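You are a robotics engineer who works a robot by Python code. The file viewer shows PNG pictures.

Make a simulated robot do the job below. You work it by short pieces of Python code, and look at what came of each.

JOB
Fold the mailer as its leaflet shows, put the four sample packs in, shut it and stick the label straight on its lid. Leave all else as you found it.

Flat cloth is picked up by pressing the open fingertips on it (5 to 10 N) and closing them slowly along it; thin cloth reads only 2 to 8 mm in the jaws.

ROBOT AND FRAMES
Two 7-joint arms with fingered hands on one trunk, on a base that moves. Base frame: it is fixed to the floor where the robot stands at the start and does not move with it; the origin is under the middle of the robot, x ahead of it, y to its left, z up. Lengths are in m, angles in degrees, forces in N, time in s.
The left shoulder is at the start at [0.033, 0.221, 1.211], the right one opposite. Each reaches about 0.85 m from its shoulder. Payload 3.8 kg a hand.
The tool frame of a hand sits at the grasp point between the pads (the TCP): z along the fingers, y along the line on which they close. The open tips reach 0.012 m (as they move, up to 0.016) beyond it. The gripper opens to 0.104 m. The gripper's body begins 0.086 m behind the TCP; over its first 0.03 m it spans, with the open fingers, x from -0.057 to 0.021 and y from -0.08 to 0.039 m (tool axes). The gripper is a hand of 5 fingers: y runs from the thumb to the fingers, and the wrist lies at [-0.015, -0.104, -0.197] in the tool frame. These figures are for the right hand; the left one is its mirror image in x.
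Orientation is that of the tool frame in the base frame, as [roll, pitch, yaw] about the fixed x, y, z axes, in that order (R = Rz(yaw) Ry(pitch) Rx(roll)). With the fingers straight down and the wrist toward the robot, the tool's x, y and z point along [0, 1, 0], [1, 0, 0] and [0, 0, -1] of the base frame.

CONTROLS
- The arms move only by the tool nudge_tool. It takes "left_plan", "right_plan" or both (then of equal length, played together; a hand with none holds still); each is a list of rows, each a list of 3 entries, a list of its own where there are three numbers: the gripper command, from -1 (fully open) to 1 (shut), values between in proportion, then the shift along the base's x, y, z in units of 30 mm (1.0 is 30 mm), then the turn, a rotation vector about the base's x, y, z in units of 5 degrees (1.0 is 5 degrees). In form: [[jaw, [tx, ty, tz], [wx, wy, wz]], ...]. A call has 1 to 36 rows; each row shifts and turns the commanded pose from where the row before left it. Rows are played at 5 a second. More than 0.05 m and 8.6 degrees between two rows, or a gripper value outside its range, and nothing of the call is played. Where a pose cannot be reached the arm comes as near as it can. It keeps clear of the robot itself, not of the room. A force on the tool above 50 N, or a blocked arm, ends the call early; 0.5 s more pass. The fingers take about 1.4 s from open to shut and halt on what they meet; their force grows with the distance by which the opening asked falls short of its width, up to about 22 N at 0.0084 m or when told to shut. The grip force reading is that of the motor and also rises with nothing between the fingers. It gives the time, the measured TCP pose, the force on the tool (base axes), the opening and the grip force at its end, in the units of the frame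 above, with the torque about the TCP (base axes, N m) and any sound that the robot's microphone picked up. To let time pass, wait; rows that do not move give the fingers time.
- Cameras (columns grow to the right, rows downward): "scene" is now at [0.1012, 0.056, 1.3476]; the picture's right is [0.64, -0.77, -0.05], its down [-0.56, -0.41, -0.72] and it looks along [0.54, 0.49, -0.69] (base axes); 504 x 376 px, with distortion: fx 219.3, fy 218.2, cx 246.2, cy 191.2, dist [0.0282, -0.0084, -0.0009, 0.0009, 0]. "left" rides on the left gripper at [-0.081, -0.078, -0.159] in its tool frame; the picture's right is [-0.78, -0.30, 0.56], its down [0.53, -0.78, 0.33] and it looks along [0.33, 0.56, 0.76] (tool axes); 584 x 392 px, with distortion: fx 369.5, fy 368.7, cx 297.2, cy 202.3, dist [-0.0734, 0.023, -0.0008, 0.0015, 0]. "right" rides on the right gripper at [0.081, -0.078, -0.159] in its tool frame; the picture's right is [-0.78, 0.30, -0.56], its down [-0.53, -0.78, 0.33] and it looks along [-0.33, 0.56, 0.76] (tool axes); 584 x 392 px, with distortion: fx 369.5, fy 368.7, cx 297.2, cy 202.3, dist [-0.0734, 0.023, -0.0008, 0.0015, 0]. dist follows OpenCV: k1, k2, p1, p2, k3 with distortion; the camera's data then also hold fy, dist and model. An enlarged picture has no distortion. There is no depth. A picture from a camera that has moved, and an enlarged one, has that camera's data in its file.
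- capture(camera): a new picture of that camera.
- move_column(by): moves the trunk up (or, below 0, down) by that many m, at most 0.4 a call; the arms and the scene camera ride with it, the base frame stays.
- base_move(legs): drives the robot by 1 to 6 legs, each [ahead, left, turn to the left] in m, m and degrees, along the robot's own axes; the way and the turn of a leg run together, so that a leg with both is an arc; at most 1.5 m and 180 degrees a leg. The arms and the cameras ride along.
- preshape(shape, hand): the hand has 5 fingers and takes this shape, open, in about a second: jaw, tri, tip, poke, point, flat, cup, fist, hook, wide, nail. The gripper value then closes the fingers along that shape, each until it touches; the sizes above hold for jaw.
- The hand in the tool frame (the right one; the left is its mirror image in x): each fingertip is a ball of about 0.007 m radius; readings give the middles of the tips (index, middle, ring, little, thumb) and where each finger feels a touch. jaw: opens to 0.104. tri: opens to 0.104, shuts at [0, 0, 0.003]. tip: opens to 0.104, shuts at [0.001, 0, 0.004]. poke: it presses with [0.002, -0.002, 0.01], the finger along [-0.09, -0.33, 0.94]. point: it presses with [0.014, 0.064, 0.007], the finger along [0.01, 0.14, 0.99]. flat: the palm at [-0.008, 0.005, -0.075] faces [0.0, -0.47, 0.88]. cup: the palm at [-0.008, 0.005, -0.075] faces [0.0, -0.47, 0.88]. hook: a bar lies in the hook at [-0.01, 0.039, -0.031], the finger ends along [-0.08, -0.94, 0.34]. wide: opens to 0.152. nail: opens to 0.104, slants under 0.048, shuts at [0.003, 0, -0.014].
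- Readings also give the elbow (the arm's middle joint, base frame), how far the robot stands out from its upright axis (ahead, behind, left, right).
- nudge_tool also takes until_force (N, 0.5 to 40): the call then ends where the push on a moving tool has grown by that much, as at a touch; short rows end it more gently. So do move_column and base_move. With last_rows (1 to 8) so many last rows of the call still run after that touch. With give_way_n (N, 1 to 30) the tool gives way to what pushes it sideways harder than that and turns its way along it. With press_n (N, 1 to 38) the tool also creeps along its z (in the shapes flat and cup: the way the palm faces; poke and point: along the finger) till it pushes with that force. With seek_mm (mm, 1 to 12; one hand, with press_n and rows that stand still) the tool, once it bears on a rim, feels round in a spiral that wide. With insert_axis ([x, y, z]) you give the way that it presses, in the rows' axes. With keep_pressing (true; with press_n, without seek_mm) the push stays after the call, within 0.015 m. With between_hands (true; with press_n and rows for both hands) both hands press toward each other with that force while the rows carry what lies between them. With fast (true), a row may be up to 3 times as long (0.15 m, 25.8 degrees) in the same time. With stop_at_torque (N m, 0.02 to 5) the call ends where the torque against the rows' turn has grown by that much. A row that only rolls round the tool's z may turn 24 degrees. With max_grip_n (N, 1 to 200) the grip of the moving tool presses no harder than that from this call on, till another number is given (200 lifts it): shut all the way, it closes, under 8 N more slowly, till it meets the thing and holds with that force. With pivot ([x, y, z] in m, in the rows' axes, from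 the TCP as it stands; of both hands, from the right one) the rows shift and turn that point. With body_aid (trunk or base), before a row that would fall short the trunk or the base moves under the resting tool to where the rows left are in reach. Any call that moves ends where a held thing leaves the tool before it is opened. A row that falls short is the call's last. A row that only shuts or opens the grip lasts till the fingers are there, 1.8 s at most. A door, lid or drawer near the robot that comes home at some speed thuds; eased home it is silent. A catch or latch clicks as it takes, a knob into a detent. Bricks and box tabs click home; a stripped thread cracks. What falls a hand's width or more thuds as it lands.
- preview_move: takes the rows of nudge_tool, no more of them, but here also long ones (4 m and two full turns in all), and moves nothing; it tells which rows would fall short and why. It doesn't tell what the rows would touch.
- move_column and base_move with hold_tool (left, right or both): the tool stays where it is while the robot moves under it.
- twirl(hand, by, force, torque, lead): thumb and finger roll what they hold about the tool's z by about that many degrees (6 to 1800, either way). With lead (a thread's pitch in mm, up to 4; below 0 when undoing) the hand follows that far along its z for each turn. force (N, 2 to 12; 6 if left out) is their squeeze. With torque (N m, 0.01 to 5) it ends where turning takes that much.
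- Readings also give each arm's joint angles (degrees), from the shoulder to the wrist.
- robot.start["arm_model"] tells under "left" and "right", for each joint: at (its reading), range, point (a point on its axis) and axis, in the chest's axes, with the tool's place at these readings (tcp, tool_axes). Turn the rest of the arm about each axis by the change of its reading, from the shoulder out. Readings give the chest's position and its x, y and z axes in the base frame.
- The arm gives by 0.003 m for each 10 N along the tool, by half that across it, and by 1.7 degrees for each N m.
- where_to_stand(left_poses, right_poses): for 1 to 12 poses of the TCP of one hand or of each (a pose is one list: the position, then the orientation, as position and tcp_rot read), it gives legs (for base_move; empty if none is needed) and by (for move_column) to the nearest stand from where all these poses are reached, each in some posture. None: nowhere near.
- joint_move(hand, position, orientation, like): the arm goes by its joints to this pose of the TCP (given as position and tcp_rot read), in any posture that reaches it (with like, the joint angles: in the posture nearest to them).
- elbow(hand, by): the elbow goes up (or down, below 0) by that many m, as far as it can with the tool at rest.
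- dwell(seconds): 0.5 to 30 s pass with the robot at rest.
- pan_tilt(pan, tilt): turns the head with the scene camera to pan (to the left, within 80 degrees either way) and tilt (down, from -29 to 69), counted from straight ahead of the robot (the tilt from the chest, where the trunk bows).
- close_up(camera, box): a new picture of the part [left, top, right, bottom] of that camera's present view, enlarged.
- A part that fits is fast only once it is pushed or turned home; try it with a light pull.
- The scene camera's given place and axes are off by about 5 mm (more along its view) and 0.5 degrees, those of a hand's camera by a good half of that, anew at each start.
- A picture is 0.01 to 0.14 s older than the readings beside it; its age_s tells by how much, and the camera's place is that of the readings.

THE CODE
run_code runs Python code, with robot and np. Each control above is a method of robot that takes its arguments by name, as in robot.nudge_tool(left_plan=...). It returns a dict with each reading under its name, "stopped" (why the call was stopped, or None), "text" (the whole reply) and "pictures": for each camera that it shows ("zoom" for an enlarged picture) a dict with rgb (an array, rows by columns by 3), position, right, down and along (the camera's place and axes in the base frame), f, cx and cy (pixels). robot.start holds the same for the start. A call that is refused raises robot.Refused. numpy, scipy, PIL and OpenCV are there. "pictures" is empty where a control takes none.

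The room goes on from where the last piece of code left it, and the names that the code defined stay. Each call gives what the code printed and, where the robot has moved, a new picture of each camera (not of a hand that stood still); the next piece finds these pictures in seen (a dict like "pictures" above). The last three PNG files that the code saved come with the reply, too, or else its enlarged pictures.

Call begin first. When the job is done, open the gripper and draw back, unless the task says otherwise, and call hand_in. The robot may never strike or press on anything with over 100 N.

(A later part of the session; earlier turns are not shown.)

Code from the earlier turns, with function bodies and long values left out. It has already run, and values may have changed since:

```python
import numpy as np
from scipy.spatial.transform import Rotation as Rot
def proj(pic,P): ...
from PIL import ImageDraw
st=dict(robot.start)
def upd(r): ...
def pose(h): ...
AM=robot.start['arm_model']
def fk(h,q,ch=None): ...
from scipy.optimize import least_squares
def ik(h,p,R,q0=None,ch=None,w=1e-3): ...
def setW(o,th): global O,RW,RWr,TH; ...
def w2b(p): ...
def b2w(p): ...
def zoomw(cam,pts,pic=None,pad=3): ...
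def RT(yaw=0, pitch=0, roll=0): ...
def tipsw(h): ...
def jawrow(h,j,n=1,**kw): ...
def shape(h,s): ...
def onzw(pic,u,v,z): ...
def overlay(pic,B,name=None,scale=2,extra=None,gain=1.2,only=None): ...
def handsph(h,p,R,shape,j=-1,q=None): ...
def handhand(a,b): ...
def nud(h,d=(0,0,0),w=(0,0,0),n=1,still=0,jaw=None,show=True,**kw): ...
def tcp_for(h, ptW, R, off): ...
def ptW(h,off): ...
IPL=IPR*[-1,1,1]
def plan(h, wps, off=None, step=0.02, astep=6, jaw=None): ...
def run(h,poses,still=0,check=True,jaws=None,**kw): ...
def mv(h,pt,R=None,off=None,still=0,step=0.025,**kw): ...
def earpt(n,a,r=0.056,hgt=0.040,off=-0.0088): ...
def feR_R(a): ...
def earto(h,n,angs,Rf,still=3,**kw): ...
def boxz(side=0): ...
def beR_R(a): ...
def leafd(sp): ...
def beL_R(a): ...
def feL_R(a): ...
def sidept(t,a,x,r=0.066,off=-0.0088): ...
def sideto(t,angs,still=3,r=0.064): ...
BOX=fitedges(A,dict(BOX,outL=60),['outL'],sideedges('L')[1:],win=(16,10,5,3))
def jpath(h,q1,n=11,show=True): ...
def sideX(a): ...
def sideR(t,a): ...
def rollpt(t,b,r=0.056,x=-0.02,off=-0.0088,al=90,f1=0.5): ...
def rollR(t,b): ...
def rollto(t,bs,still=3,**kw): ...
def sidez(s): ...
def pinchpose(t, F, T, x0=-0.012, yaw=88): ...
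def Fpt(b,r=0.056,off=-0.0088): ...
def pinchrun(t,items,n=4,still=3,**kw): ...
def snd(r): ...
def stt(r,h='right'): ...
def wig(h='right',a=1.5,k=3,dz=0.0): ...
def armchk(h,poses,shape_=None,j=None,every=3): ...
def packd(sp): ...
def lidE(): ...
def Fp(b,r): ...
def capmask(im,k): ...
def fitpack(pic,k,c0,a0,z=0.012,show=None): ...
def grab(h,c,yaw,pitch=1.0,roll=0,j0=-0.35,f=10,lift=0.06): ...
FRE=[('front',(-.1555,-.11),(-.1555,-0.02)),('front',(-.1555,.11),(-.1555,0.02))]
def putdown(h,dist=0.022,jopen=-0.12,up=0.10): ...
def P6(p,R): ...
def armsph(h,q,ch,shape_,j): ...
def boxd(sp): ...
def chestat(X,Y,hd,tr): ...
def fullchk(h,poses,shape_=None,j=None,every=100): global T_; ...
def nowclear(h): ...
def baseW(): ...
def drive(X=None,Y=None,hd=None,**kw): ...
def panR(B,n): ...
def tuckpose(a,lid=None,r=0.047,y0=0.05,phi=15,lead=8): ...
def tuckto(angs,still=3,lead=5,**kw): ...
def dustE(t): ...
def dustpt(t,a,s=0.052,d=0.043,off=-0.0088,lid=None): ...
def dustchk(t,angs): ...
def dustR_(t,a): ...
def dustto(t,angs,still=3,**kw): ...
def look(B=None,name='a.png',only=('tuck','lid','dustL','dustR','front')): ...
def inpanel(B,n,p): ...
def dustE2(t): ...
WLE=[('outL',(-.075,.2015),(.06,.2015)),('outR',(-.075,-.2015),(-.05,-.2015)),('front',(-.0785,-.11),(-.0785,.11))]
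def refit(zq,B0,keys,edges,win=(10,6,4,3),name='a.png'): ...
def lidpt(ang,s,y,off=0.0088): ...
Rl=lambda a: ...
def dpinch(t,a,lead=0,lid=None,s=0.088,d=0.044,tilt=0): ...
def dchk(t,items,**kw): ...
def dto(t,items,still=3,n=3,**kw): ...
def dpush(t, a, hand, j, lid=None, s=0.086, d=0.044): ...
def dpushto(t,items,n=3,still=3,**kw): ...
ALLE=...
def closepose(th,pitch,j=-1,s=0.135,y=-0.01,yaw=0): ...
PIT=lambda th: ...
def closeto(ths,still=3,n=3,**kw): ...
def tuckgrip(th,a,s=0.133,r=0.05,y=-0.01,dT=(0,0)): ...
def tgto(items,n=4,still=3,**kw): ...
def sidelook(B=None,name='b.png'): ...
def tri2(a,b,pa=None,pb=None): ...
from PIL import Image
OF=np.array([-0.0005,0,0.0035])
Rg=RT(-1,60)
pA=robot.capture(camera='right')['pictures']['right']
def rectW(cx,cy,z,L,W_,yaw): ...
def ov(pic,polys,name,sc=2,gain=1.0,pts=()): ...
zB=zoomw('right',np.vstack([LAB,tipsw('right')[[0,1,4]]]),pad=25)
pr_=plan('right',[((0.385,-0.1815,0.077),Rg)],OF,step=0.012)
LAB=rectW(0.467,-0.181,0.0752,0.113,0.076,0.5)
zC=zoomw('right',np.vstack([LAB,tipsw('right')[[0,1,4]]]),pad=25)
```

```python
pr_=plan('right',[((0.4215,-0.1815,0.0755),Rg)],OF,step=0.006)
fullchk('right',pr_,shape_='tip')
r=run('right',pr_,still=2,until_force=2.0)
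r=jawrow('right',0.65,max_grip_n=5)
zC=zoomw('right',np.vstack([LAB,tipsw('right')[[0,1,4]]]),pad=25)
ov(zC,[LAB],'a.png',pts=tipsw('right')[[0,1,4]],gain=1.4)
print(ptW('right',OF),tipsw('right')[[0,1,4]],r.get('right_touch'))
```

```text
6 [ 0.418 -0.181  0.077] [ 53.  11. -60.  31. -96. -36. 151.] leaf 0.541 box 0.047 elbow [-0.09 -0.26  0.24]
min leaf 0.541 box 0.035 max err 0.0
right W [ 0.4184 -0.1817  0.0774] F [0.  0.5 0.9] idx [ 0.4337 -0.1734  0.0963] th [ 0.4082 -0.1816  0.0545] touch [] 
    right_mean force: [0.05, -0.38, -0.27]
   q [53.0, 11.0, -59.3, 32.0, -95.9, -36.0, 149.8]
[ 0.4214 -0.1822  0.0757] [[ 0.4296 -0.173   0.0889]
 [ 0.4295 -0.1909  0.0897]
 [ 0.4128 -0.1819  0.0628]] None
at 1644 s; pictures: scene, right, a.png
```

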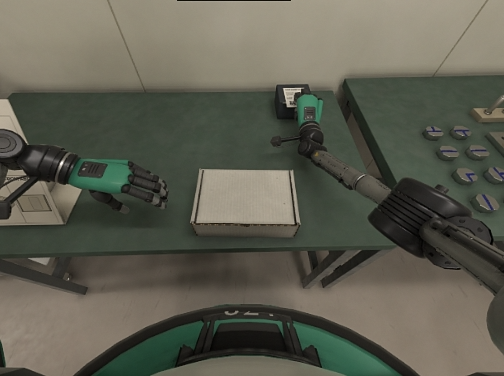

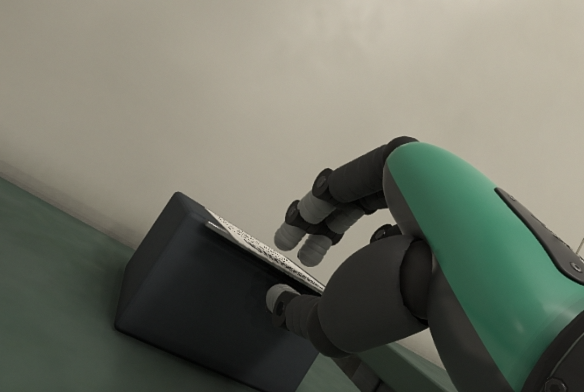

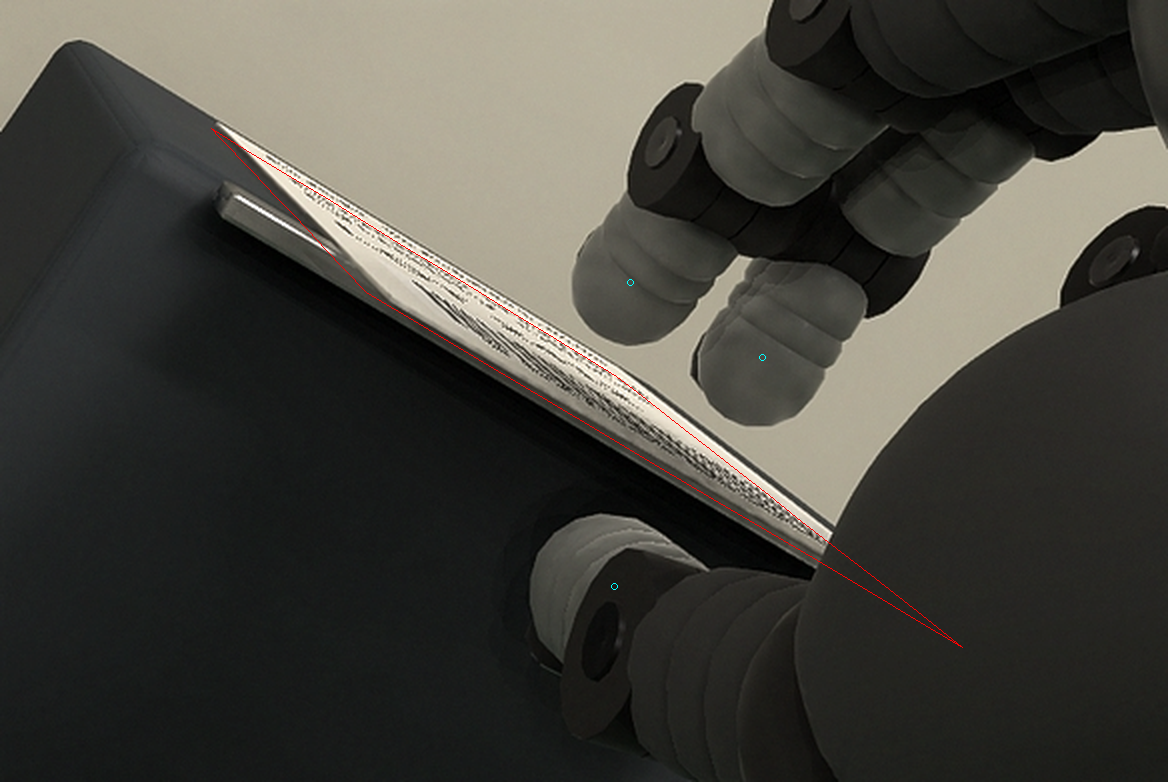

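```python
r=jawrow('right',1.0,max_grip_n=6); stt(r)
r=upd(robot.dwell(seconds=0.8)); stt(r)
print(r['right_fingertips'],r.get('right_touch'),r.get('right_mean force'))
zC=zoomw('right',np.vstack([LAB,tipsw('right')[[0,1,4]]]),pad=25)
ov(zC,[LAB],'a.png',pts=tipsw('right')[[0,1,4]],gain=1.4)
print(ptW('right',OF),tipsw('right')[[0,1,4]])
```

```text
open 0.0004 grip 6.1 F [1.1 0.5 1. ] W [ 0.4181 -0.1793  0.0772] []
  open 0.0 grip 6.0 F [ 0.1 -0.3  0.4] W [ 0.418  -0.1793  0.077 ] []
[[0.0092, 0.0065, 0.0035], [-0.0085, 0.0082, 0.0039], [-0.0248, -0.0064, -0.0643], [-0.0357, -0.0059, -0.0699], [-0.0001, -0.008, 0.003]] [[0.0087, 0.0029, 0.0071], [-0.0057, 0.0056, 0.0106], None, None, [0.001, -0.0064, -0.008]] [0.02, -0.24, 1.35]
[ 0.421  -0.1799  0.0753] [[ 0.4245 -0.1703  0.0809]
 [ 0.4253 -0.188   0.0822]
 [ 0.4167 -0.1794  0.0686]]
at 1646 s; pictures: scene, right, a.png
```

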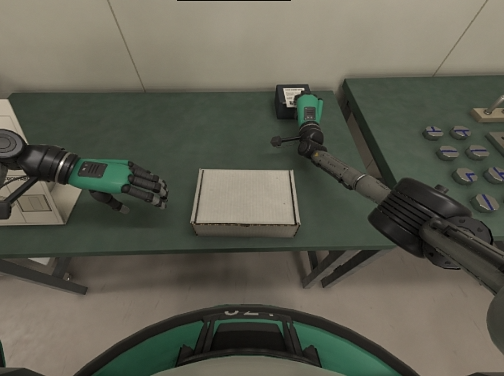

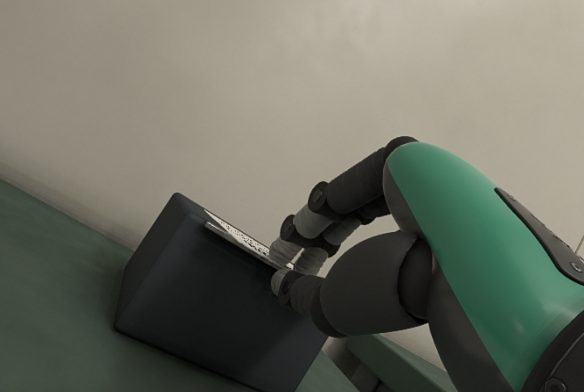

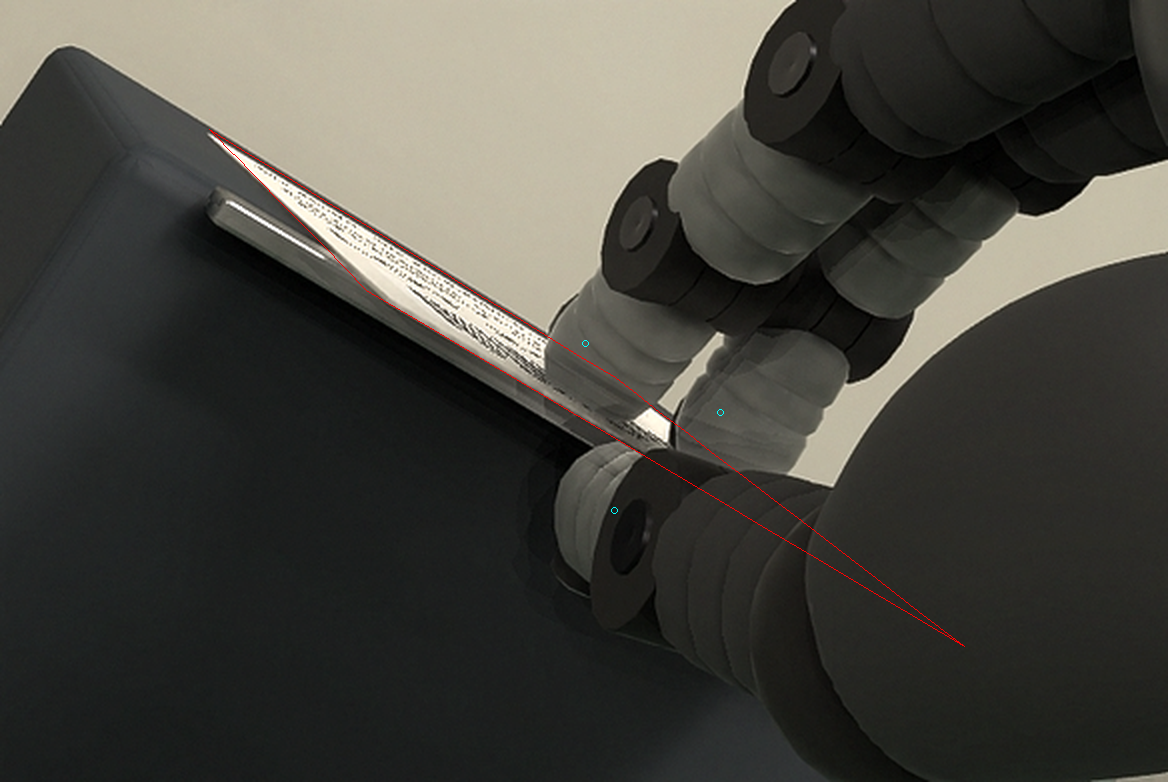

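```python
def labz(name='a.png',polys=None,pts=None):
    P=np.vstack([LAB,tipsw('right')[[0,1,4]]]) if pts is None else pts
    z=zoomw('right',P,pad=25); ov(z,[LAB] if polys is None else polys,name,pts=tipsw('right')[[0,1,4]],gain=1.4); return z
def rs_(r):
    print('  stop',r['stopped'],'pinch',ptW('right',OF),'F',np.round(np.array(r.get('right_mean force') or r['right_contact_force'])@RW,2),'open',r['right_opening'],'grip',r['right_gripper_force'],snd(r)); print('   tips',[r['right_fingertips'][i] for i in (0,1,4)],'touch',r.get('right_touch'))
r=nud('right',(-0.001,0,0.006),n=4,still=3,show=False,until_force=4); rs_(r)
zC=labz()
```

```text
stop None pinch [ 0.4205 -0.182   0.0807] F [0.25 0.33 0.84] open 0.0009 grip 5.6 []
   tips [[0.0092, 0.0065, 0.0035], [-0.0093, 0.0077, 0.0044], [0.0, -0.0066, 0.0024]] touch [[0.0081, 0.0019, 0.0065], [-0.0068, 0.0028, 0.0084], None, None, [0.0, -0.0054, -0.0075]]
at 1647 s; pictures: scene, right, a.png
```

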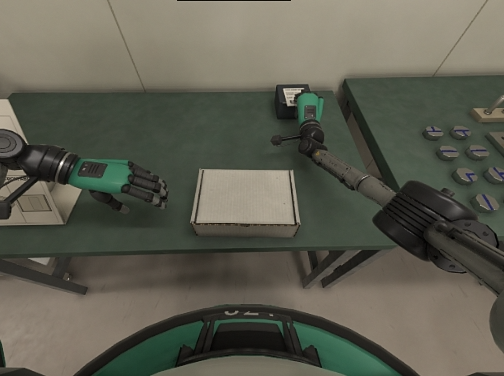

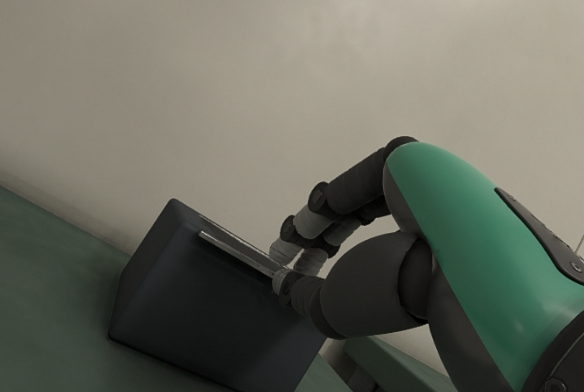

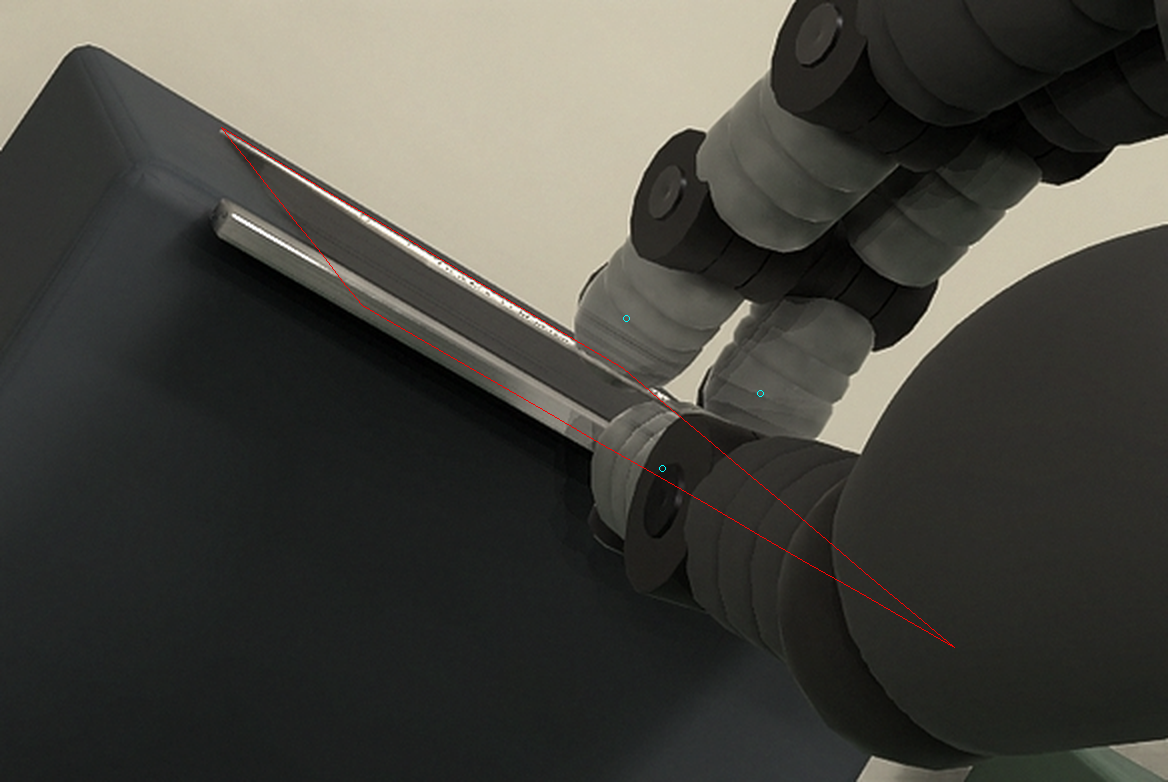

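```python
r=nud('right',(0.0,0,0.02),n=8,still=3,show=False,until_force=4); rs_(r)
zC=labz()
```

```text
stop None pinch [ 0.4207 -0.1804  0.0997] F [-0.13  0.07 -0.08] open 0.001 grip 6.5 []
   tips [[0.0076, 0.0058, 0.0037], [-0.0093, 0.0067, 0.0035], [0.0003, -0.0061, 0.0024]] touch [[0.0086, 0.0006, 0.0054], [-0.0087, 0.0004, 0.0046], None, None, [-0.0005, -0.0008, 0.0008]]
at 1650 s; pictures: scene, right, a.png
```

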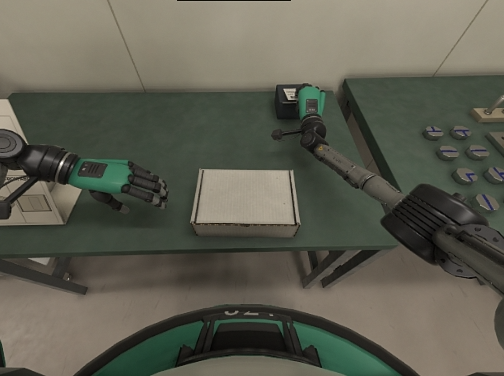

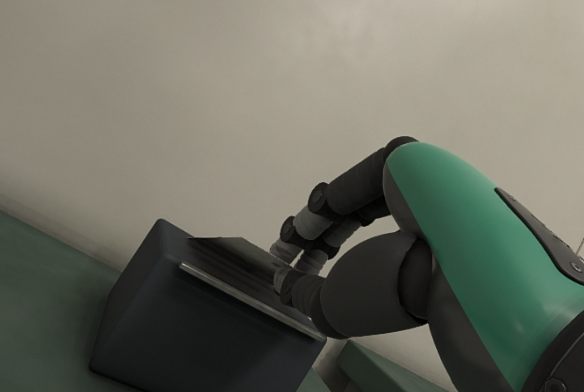

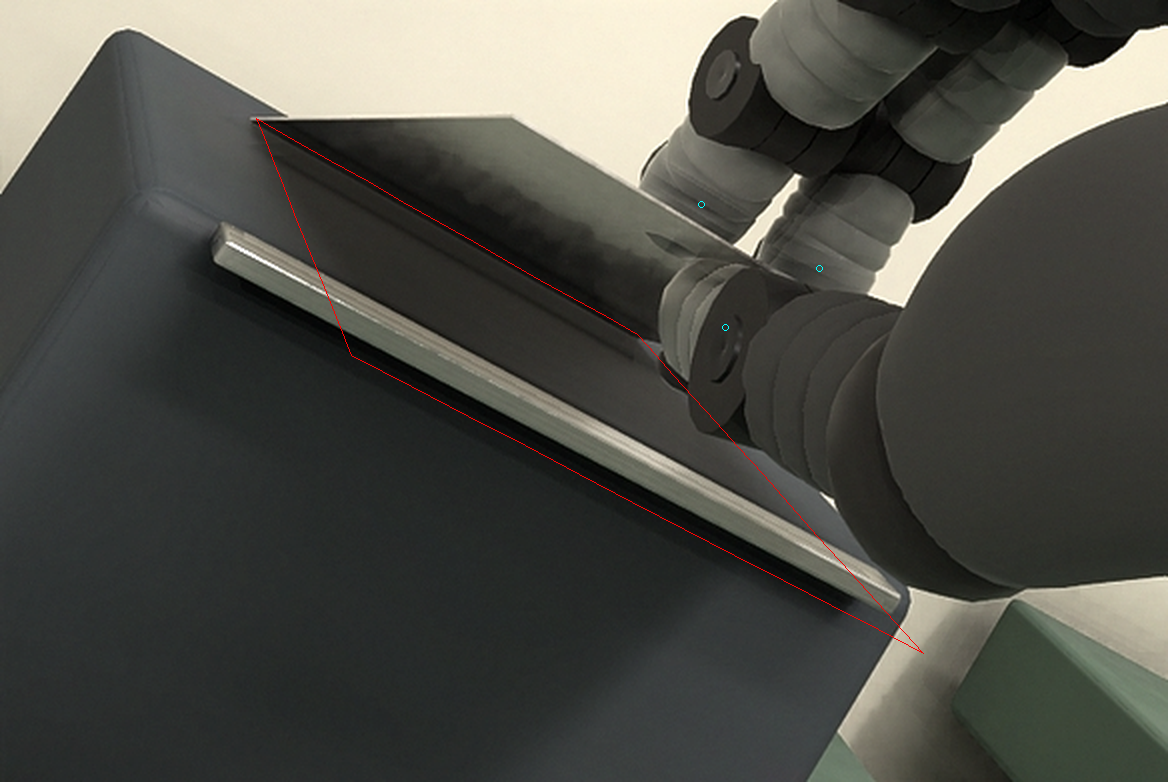

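```python
r=nud('right',(-0.002,0,0.02),n=6,still=3,show=False,until_force=4); rs_(r)
zC=labz('b.png')
r=nud('right',(-0.01,0,0.035),n=8,still=3,show=False,until_force=4); rs_(r)
zC=labz()
```

```text
stop None pinch [ 0.4198 -0.1811  0.1211] F [0.09 0.4  0.17] open 0.0 grip 5.9 []
   tips [[0.0069, 0.0045, 0.0045], [-0.0085, 0.0045, 0.0024], [0.0005, -0.0061, 0.0035]] touch [[0.0076, -0.0002, 0.0044], [-0.0093, -0.0007, 0.0037], None, None, [-0.0003, -0.0014, 0.0032]]
  stop None pinch [ 0.4085 -0.1824  0.1577] F [ 0.36 -0.08  0.06] open 0.0 grip 6.1 []
   tips [[0.0069, 0.0045, 0.0045], [-0.0085, 0.0045, 0.0024], [0.0004, -0.0057, 0.0015]] touch [[0.0078, -0.0005, 0.0039], [-0.0094, -0.0012, 0.0037], None, None, [0.0, -0.0007, 0.0025]]
at 1654 s; pictures: scene, right, b.png, a.png
```

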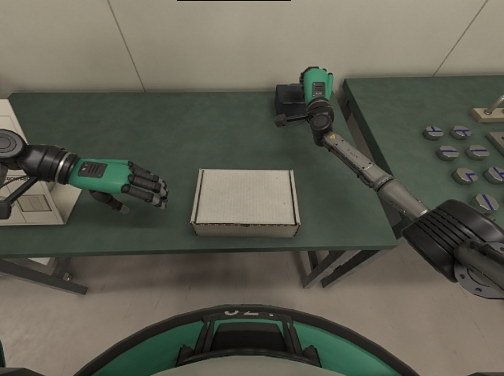

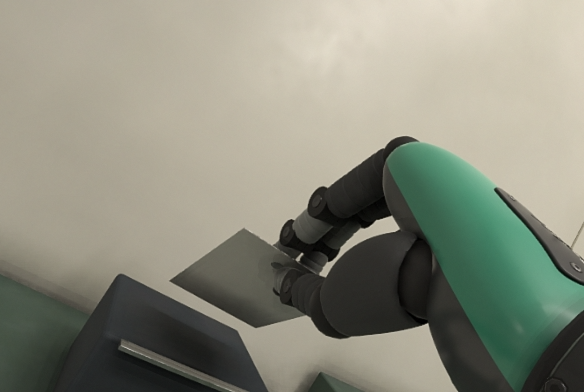

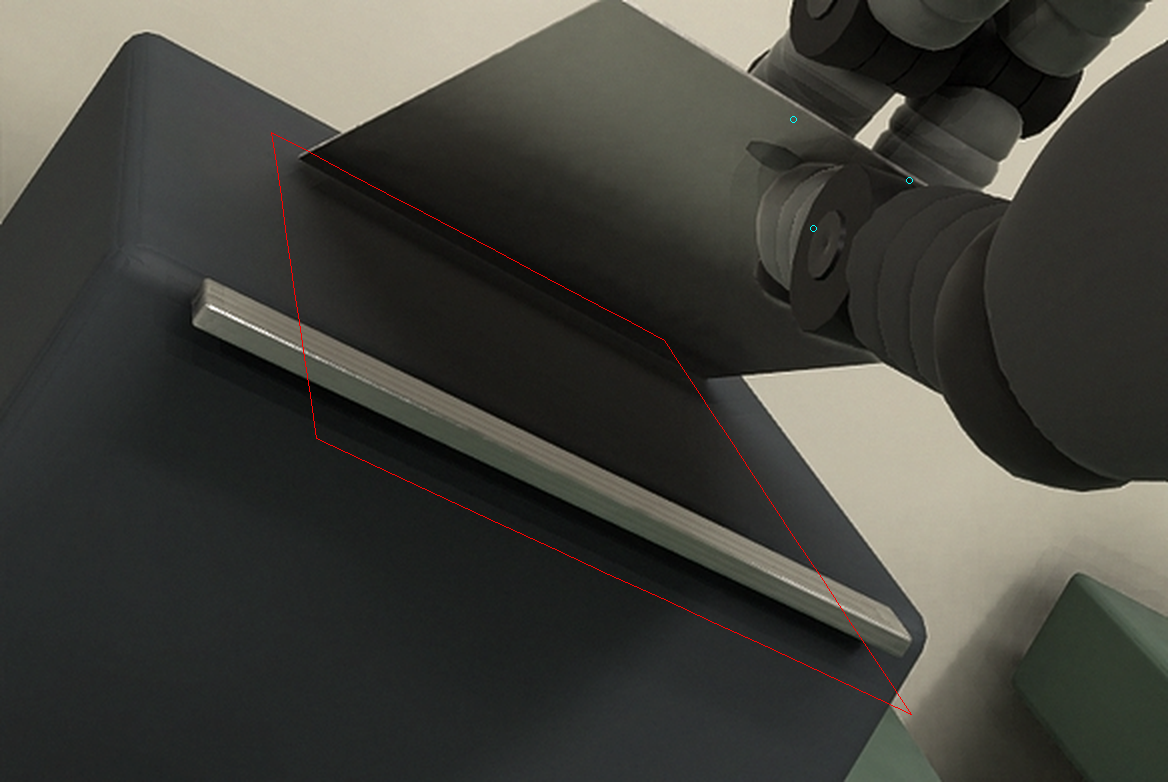

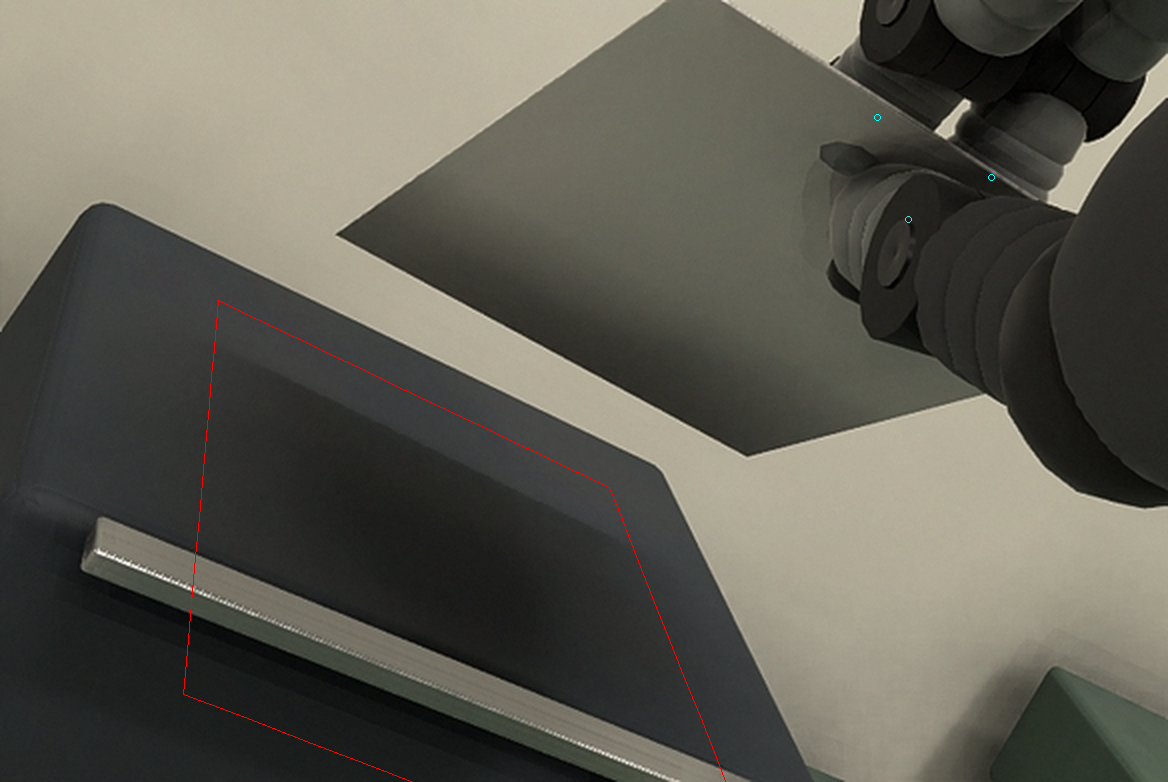

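```python
pr_=plan('right',[((0.39,-0.181,0.20),Rg),((0.33,-0.17,0.21),Rg)],OF,step=0.01)
fullchk('right',pr_,shape_='tip')
r=run('right',pr_,still=3); rs_(r)
LL,LW=0.113,0.076
def labT(x):  # label corners in tool frame; x: dx, dz(near edge), rot about y, rot about x, rot about z, L, W
    P=np.array([[x[6]/2,0,0],[x[6]/2,0,x[5]],[-x[6]/2,0,x[5]],[-x[6]/2,0,0]])+[x[0],0,x[1]]
    return Rot.from_euler('yxz',x[2:5],degrees=True).apply(P)+[0,-0.0006,0.003]
def toW(h,P):
    p,R=pose(h); return b2w(p+R.apply(P))
XL=np.array([0,-0.012,0,0,0,LL,LW])
LAB=toW('right',labT(XL))
zC=labz(pts=LAB)
```

```text
11 [ 0.327 -0.169  0.212] [ 36.  33. -45.  93. -50. -39.  90.] leaf 0.523 box 0.11 elbow [-0.17 -0.37  0.21]
min leaf 0.523 box 0.084 max err 0.0
right W [ 0.3277 -0.1669  0.2102] F [-0.3 -0.2 -0.3] idx [ 0.334  -0.1601  0.2118] th [ 0.3285 -0.1668  0.2031] touch [[0.3312, -0.1593, 0.208], [0.3299, -0.1758, 0.2085], None, None, [0.3294, -0.167, 0.2081]] 
    right_mean force: [0.07, -0.18, 0.0]
   q [35.5, 32.1, -43.7, 93.4, -50.1, -38.3, 89.2]
  stop None pinch [ 0.3307 -0.1674  0.2085] F [ 0.02 -0.19  0.  ] open 0.0 grip 6.2 []
   tips [[0.0069, 0.0045, 0.0045], [-0.0085, 0.0045, 0.0024], [0.0001, -0.0058, 0.0042]] touch [[0.0076, -0.0002, 0.004], [-0.0089, -0.0003, 0.0028], None, None, [-0.0001, -0.001, 0.0025]]
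at 1658 s; pictures: scene, right, a.png
```

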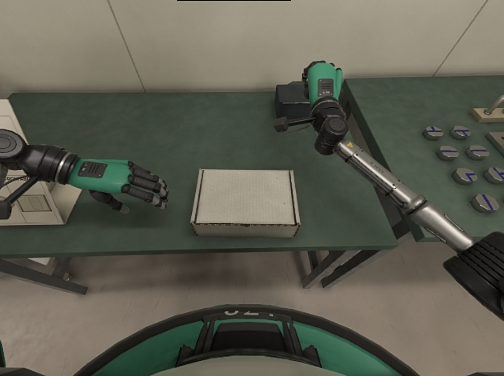

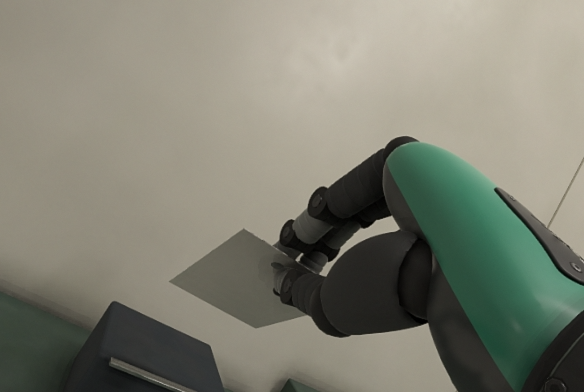

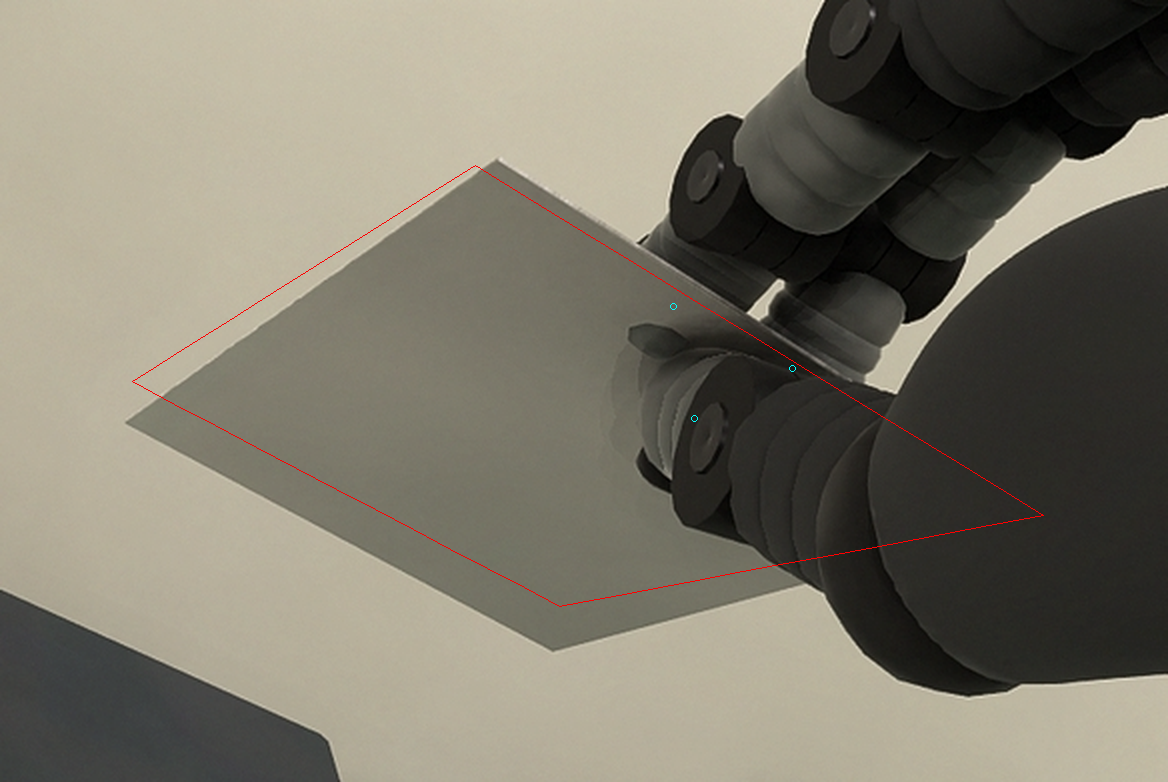

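```python
def h2(u): return (np.array(u,float)+0.5)/2-0.5
def linedist(a,b,p):
    d=(b-a)/np.linalg.norm(b-a); return (p-a)[0]*d[1]-(p-a)[1]*d[0]
def fitlab(obs,x0,free=(0,1,2,3,4),prior=None):
    # obs: list of (pic, (p,R) hand pose, corners{idx:uv2x}, edgepts[(i,j,uv2x)])
    x0=np.array(x0,float); free=list(free)
    def res(y):
        x=x0.copy(); x[free]=y; out=[]
        for pic,(p,R),cs,es in obs:
            uv=proj(pic,p+R.apply(labT(x))); sc=1000*np.linalg.norm(p-np.array(pic['position']))/pic['f']
            for i,u in cs.items(): out+=list((uv[i]-h2(u))*sc)
            for i,j,u in es: out.append(linedist(uv[i],uv[j],h2(u))*sc)
        return np.array(out)
    s=least_squares(res,x0[free],x_scale=np.array([.001,.001,1,1,1,.001,.001])[free]); x=x0.copy(); x[free]=s.x
    print('fit',np.round(x,4),'res mm',np.round(s.fun,2)); return x
OB1=(zC,pose('right'),{0:(497,160),1:(125,423),2:(553,651)},[(2,3,(806,584)),(0,3,(862,381))])
x1=fitlab([OB1],XL); x2=fitlab([OB1],XL,free=(0,1,2,3,4,5,6))
XL=x1
ov(zC,[toW('right',labT(XL))],'a.png',gain=1.4)
```

```text
fit [-0.0013 -0.0138 -0.0083  3.84    0.3146  0.113   0.076 ] res mm [ 0.18 -0.23 -0.33  0.06  0.42 -0.04 -0.11  0.43]
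fit [-0.0016 -0.0145 -0.8464  2.6307  0.5437  0.1201  0.0765] res mm [ 0.11 -0.24 -0.06  0.22  0.08 -0.24  0.05  0.27]
at 1658 s; pictures: a.png
```

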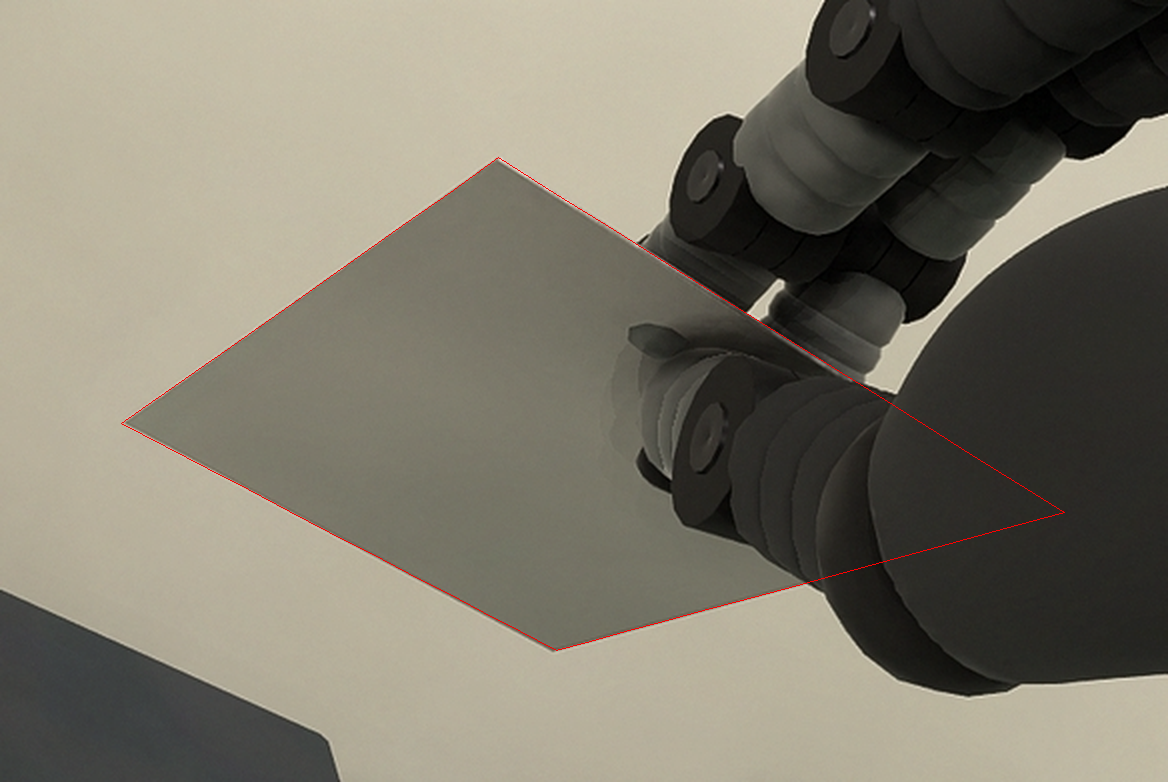

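```python
print([ (j['range']) for j in robot.start['arm_model']['right']['joints']] if 'joints' in robot.start['arm_model']['right'] else robot.start['arm_model']['right'].keys())
bx=baseW()
for X_,Y_ in [(-0.42,0),(-0.47,0),(-0.52,0),(-0.47,0.08),(-0.52,0.08)]:
    sh_=np.array([X_-bx[0],Y_-bx[1],0])
    q=st['right_joint angles']
    for pit_,z_ in [(60,0.16),(62,0.135),(64,0.10)]:
        R_=RT(-1.7,pit_); p_=tcp_for('right',(0.01,-0.024,z_),R_,OF)
        q,e,ea=ik('right',w2b(p_-sh_),R_,q0=q)
    ql,el,_=ik('left',w2b(tcp_for('left',np.array([0.095,-0.026,0.085])-sh_,RT(-75,15),IPL)),RT(-75,15),q0=st['left_joint angles'])
    print(X_,Y_,np.round(q),round(e,2),'elbow',(b2w(fk('right',q)[2][3])+sh_).round(2),'| left',np.round(ql),round(el,2))
print(IPL,st['left_joint angles'])
```

```text
dict_keys(['at', 'range', 'point', 'axis', 'slides', 'tcp', 'tool_axes'])
-0.42 0 [ 10.  27. -67. 108. -88. -70.  98.] 0.0 elbow [-0.35 -0.33  0.15] | left [ 30.  17. -22.  87.  67. -73. -54.] 0.0
-0.47 0 [ 15.  24. -64. 103. -84. -66. 100.] 0.0 elbow [-0.37 -0.32  0.15] | left [ 39.  14. -23.  72.  68. -72. -60.] 0.0
-0.52 0 [ 21.  21. -62.  95. -81. -62. 102.] 0.0 elbow [-0.4  -0.3   0.15] | left [ 51.   9. -24.  52.  70. -71. -68.] 0.0
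-0.47 0.08 [ 10.  37. -58. 110. -83. -62. 106.] 0.0 elbow [-0.4  -0.3   0.17] | left [ 42.   5. -27.  68.  62. -68. -56.] 0.0
-0.52 0.08 [ 16.  33. -56. 102. -80. -58. 107.] 0.0 elbow [-0.42 -0.28  0.17] | left [ 54.   0. -27.  46.  66. -65. -65.] 0.01
[-0.014   0.0625  0.    ] [-2.9, 47.8, 5.7, 112.0, 102.4, -86.1, -72.9]
at 1658 s; pictures: none, as the robot has not moved
```

```python
print(AM['right']['range'],AM['left']['range'])
r=drive(-0.48,0.0); rs_(r)
r=upd(robot.pan_tilt(pan=0,tilt=45))
zq=look(BOX,only=('lid','front','outL','outR','back','strL','strR'))
print(FRE,WLE,ALLE)
```

```text
[[-66.0, 170.0], [-23.0, 147.0], [-147.0, 147.0], [2.0, 144.0], [-164.0, 164.0], [-115.0, 115.0], [-172.0, 172.0]] [[-66.0, 170.0], [-23.0, 147.0], [-147.0, 147.0], [2.0, 144.0], [-164.0, 164.0], [-115.0, 115.0], [-172.0, 172.0]]
drive None [-0.4772  0.     -0.65  ] L [-0.1298  0.2282  0.1099] R [ 0.1997 -0.1608  0.2099] []
  stop None pinch [ 0.2027 -0.1613  0.2081] F [0.38 0.93 0.1 ] open 0.0 grip 6.2 []
   tips [[0.0069, 0.0045, 0.0045], [-0.0085, 0.0045, 0.0024], [0.0001, -0.0058, 0.0042]] touch [[0.0078, 0.0001, 0.0038], [-0.0086, -0.0014, 0.0027], None, None, [-0.0001, -0.0017, 0.0036]]
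[('front', (-0.1555, -0.11), (-0.1555, -0.02)), ('front', (-0.1555, 0.11), (-0.1555, 0.02))] [('outL', (-0.075, 0.2015), (0.06, 0.2015)), ('outR', (-0.075, -0.2015), (-0.05, -0.2015)), ('front', (-0.0785, -0.11), (-0.0785, 0.11))] [('dustR', (0.224, -0.1805), (0.279, -0.1805)), ('dustR', (0.279, -0.1805), (0.303, -0.112)), ('front', (-0.1555, -0.11), (-0.1555, -0.02)), ('front', (-0.1555, 0.11), (-0.1555, 0.02)), ('tuck', (0.381, -0.08), (0.381, 0.08)), ('dustL', (0.224, 0.1805), (0.279, 0.1805)), ('dustL', (0.279, 0.1805), (0.303, 0.112)), ('outR', (-0.075, -0.2015), (0.06, -0.2015)), ('tuck', (0.32, 0.107), (0.36, 0.107)), ('tuck', (0.32, -0.107), (0.36, -0.107))]
at 1661 s; pictures: scene, right, left, a.png
```

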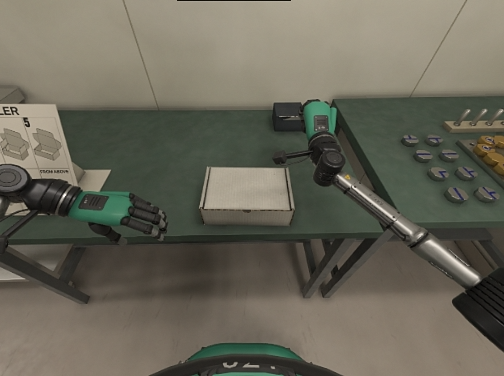

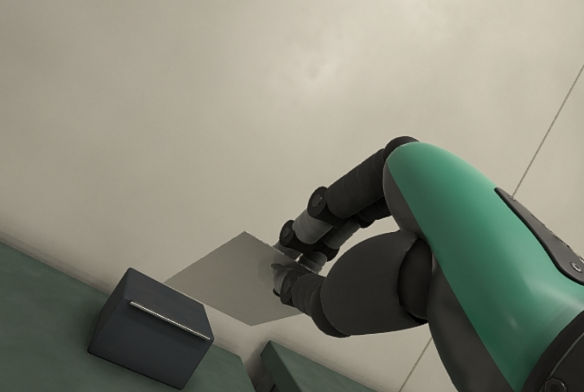

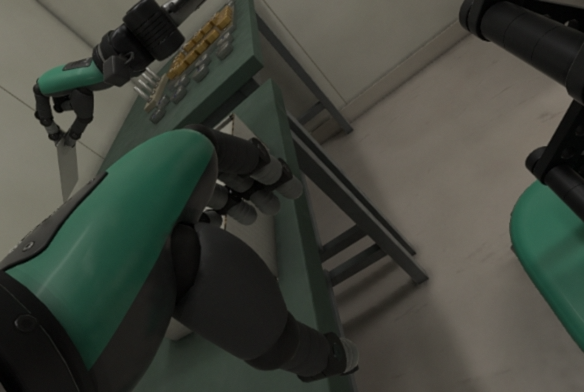

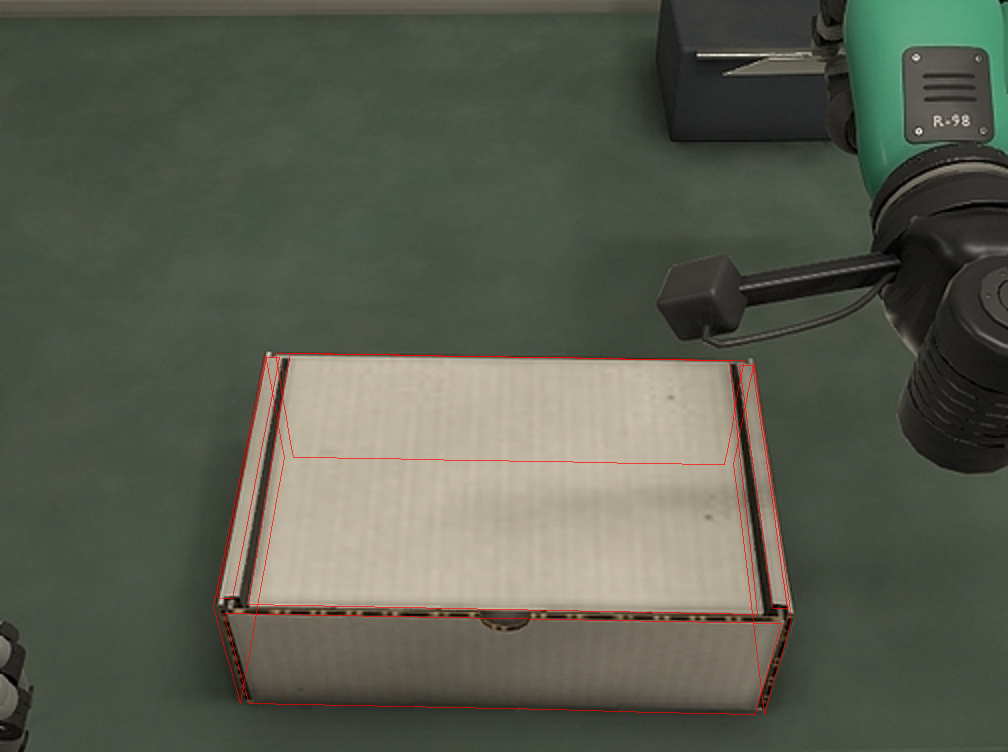

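```python
for yw in (-60,-75,-90,-105):
  for pl_p in (10,20,30):
    RLp=RT(yw,pl_p); pLp=tcp_for('left',(0.095,-0.026,0.092),RLp,IPL)
    sL=handsph('left',pLp,RLp,'point',-1)
    out=[]
    for pit_,z_ in [(60,0.14),(64,0.10)]:
        R_=RT(-1.7,pit_); p_=tcp_for('right',(0.015,-0.024,z_),R_,OF)
        out.append(handhand(sL,handsph('right',p_,R_,'tip',1))[0])
    ql,el,_=ik('left',w2b(pLp),RLp,q0=st['left_joint angles'])
    print(yw,pl_p,out,'cam',(pLp+RW.T@RLp.apply([-0.081,-0.078,-0.159])).round(3),np.round(ql),round(el,1))
```

```text
-60 10 [49.9, 43.6] cam [-0.046  0.084  0.224] [ 34.  13. -23.  86.  51. -70. -37.] 0.0
-60 20 [49.8, 42.8] cam [-0.056  0.102  0.193] [ 28.  13. -19.  86.  58. -62. -46.] 0.0
-60 30 [52.3, 43.1] cam [-0.064  0.115  0.159] [ 24.  12. -16.  84.  70. -55. -59.] 0.0
-75 10 [59.9, 53.1] cam [-0.013  0.117  0.224] [ 44.  13. -26.  71.  64. -75. -56.] 0.0
-75 20 [60.4, 53.3] cam [-0.018  0.137  0.193] [ 40.  13. -22.  69.  73. -70. -65.] 0.0
-75 30 [61.8, 54.0] cam [-0.022  0.151  0.159] [ 37.  12. -18.  65.  82. -68. -76.] 0.0
-90 10 [64.9, 62.1] cam [0.028 0.14  0.224] [ 56.   8. -27.  48.  71. -82. -76.] 0.0
-90 20 [66.5, 62.0] cam [0.028 0.16  0.193] [ 55.   7. -23.  42.  79. -81. -85.] 0.0
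-90 30 [68.9, 62.0] cam [0.028 0.175 0.159] [ 57.   5. -18.  30.  85. -82. -97.] 0.0
-105 10 [68.9, 63.2] cam [0.073 0.152 0.224] [  75.   -3.  -27.   11.   71.  -85. -102.] 3.8
-105 20 [71.4, 63.4] cam [0.079 0.171 0.193] [  71.   -1.  -23.   11.   77.  -84. -107.] 6.8
-105 30 [73.4, 63.4] cam [0.082 0.186 0.159] [  68.    0.  -20.   11.   83.  -84. -111.] 10.4
at 1661 s; pictures: none, as the robot has not moved
```

```python
RLp=RT(-70,15)
r=mv('left',(-0.08,0.23,0.22),RT(-80,15),None,still=1)
r=shape('left','point')
pl_=plan('left',[((0.11,0.05,0.19),RLp)],IPL,step=0.02)
fullchk('left',pl_,shape_='point',j=-1)
r=run('left',pl_,still=2)
pL_=robot.capture(camera='left')['pictures']['left']
overlay(pL_,BOX,'l.png',only=('lid','front','outL','outR','back','strL','strR'))
```

```text
left W [-0.0798  0.2326  0.2215] F [ 0.2 -0.2  0.3] idx [-0.0777  0.1837  0.2301] th [-0.0881  0.2792  0.2063] touch [] 
   q [14.4, 53.4, 4.1, 114.0, 103.6, -86.3, -51.3]
   11 [0.103 0.112 0.174] [ 48.  27. -26.  79.  79. -76. -49.] leaf 0.2 box 0.1 elbow [-0.24  0.34  0.24]
min leaf 0.197 box 0.1 max err 0.0
left W [0.1024 0.1082 0.173 ] F [ 0.3 -0.4 -0.3] idx [0.1099 0.0473 0.189 ] th [0.0942 0.0807 0.2066] touch [] 
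    left_mean force: [0.78, -0.16, -0.24]
   q [48.5, 27.6, -26.8, 79.4, 79.7, -75.2, -48.4]
at 1667 s; pictures: scene, left, l.png
```

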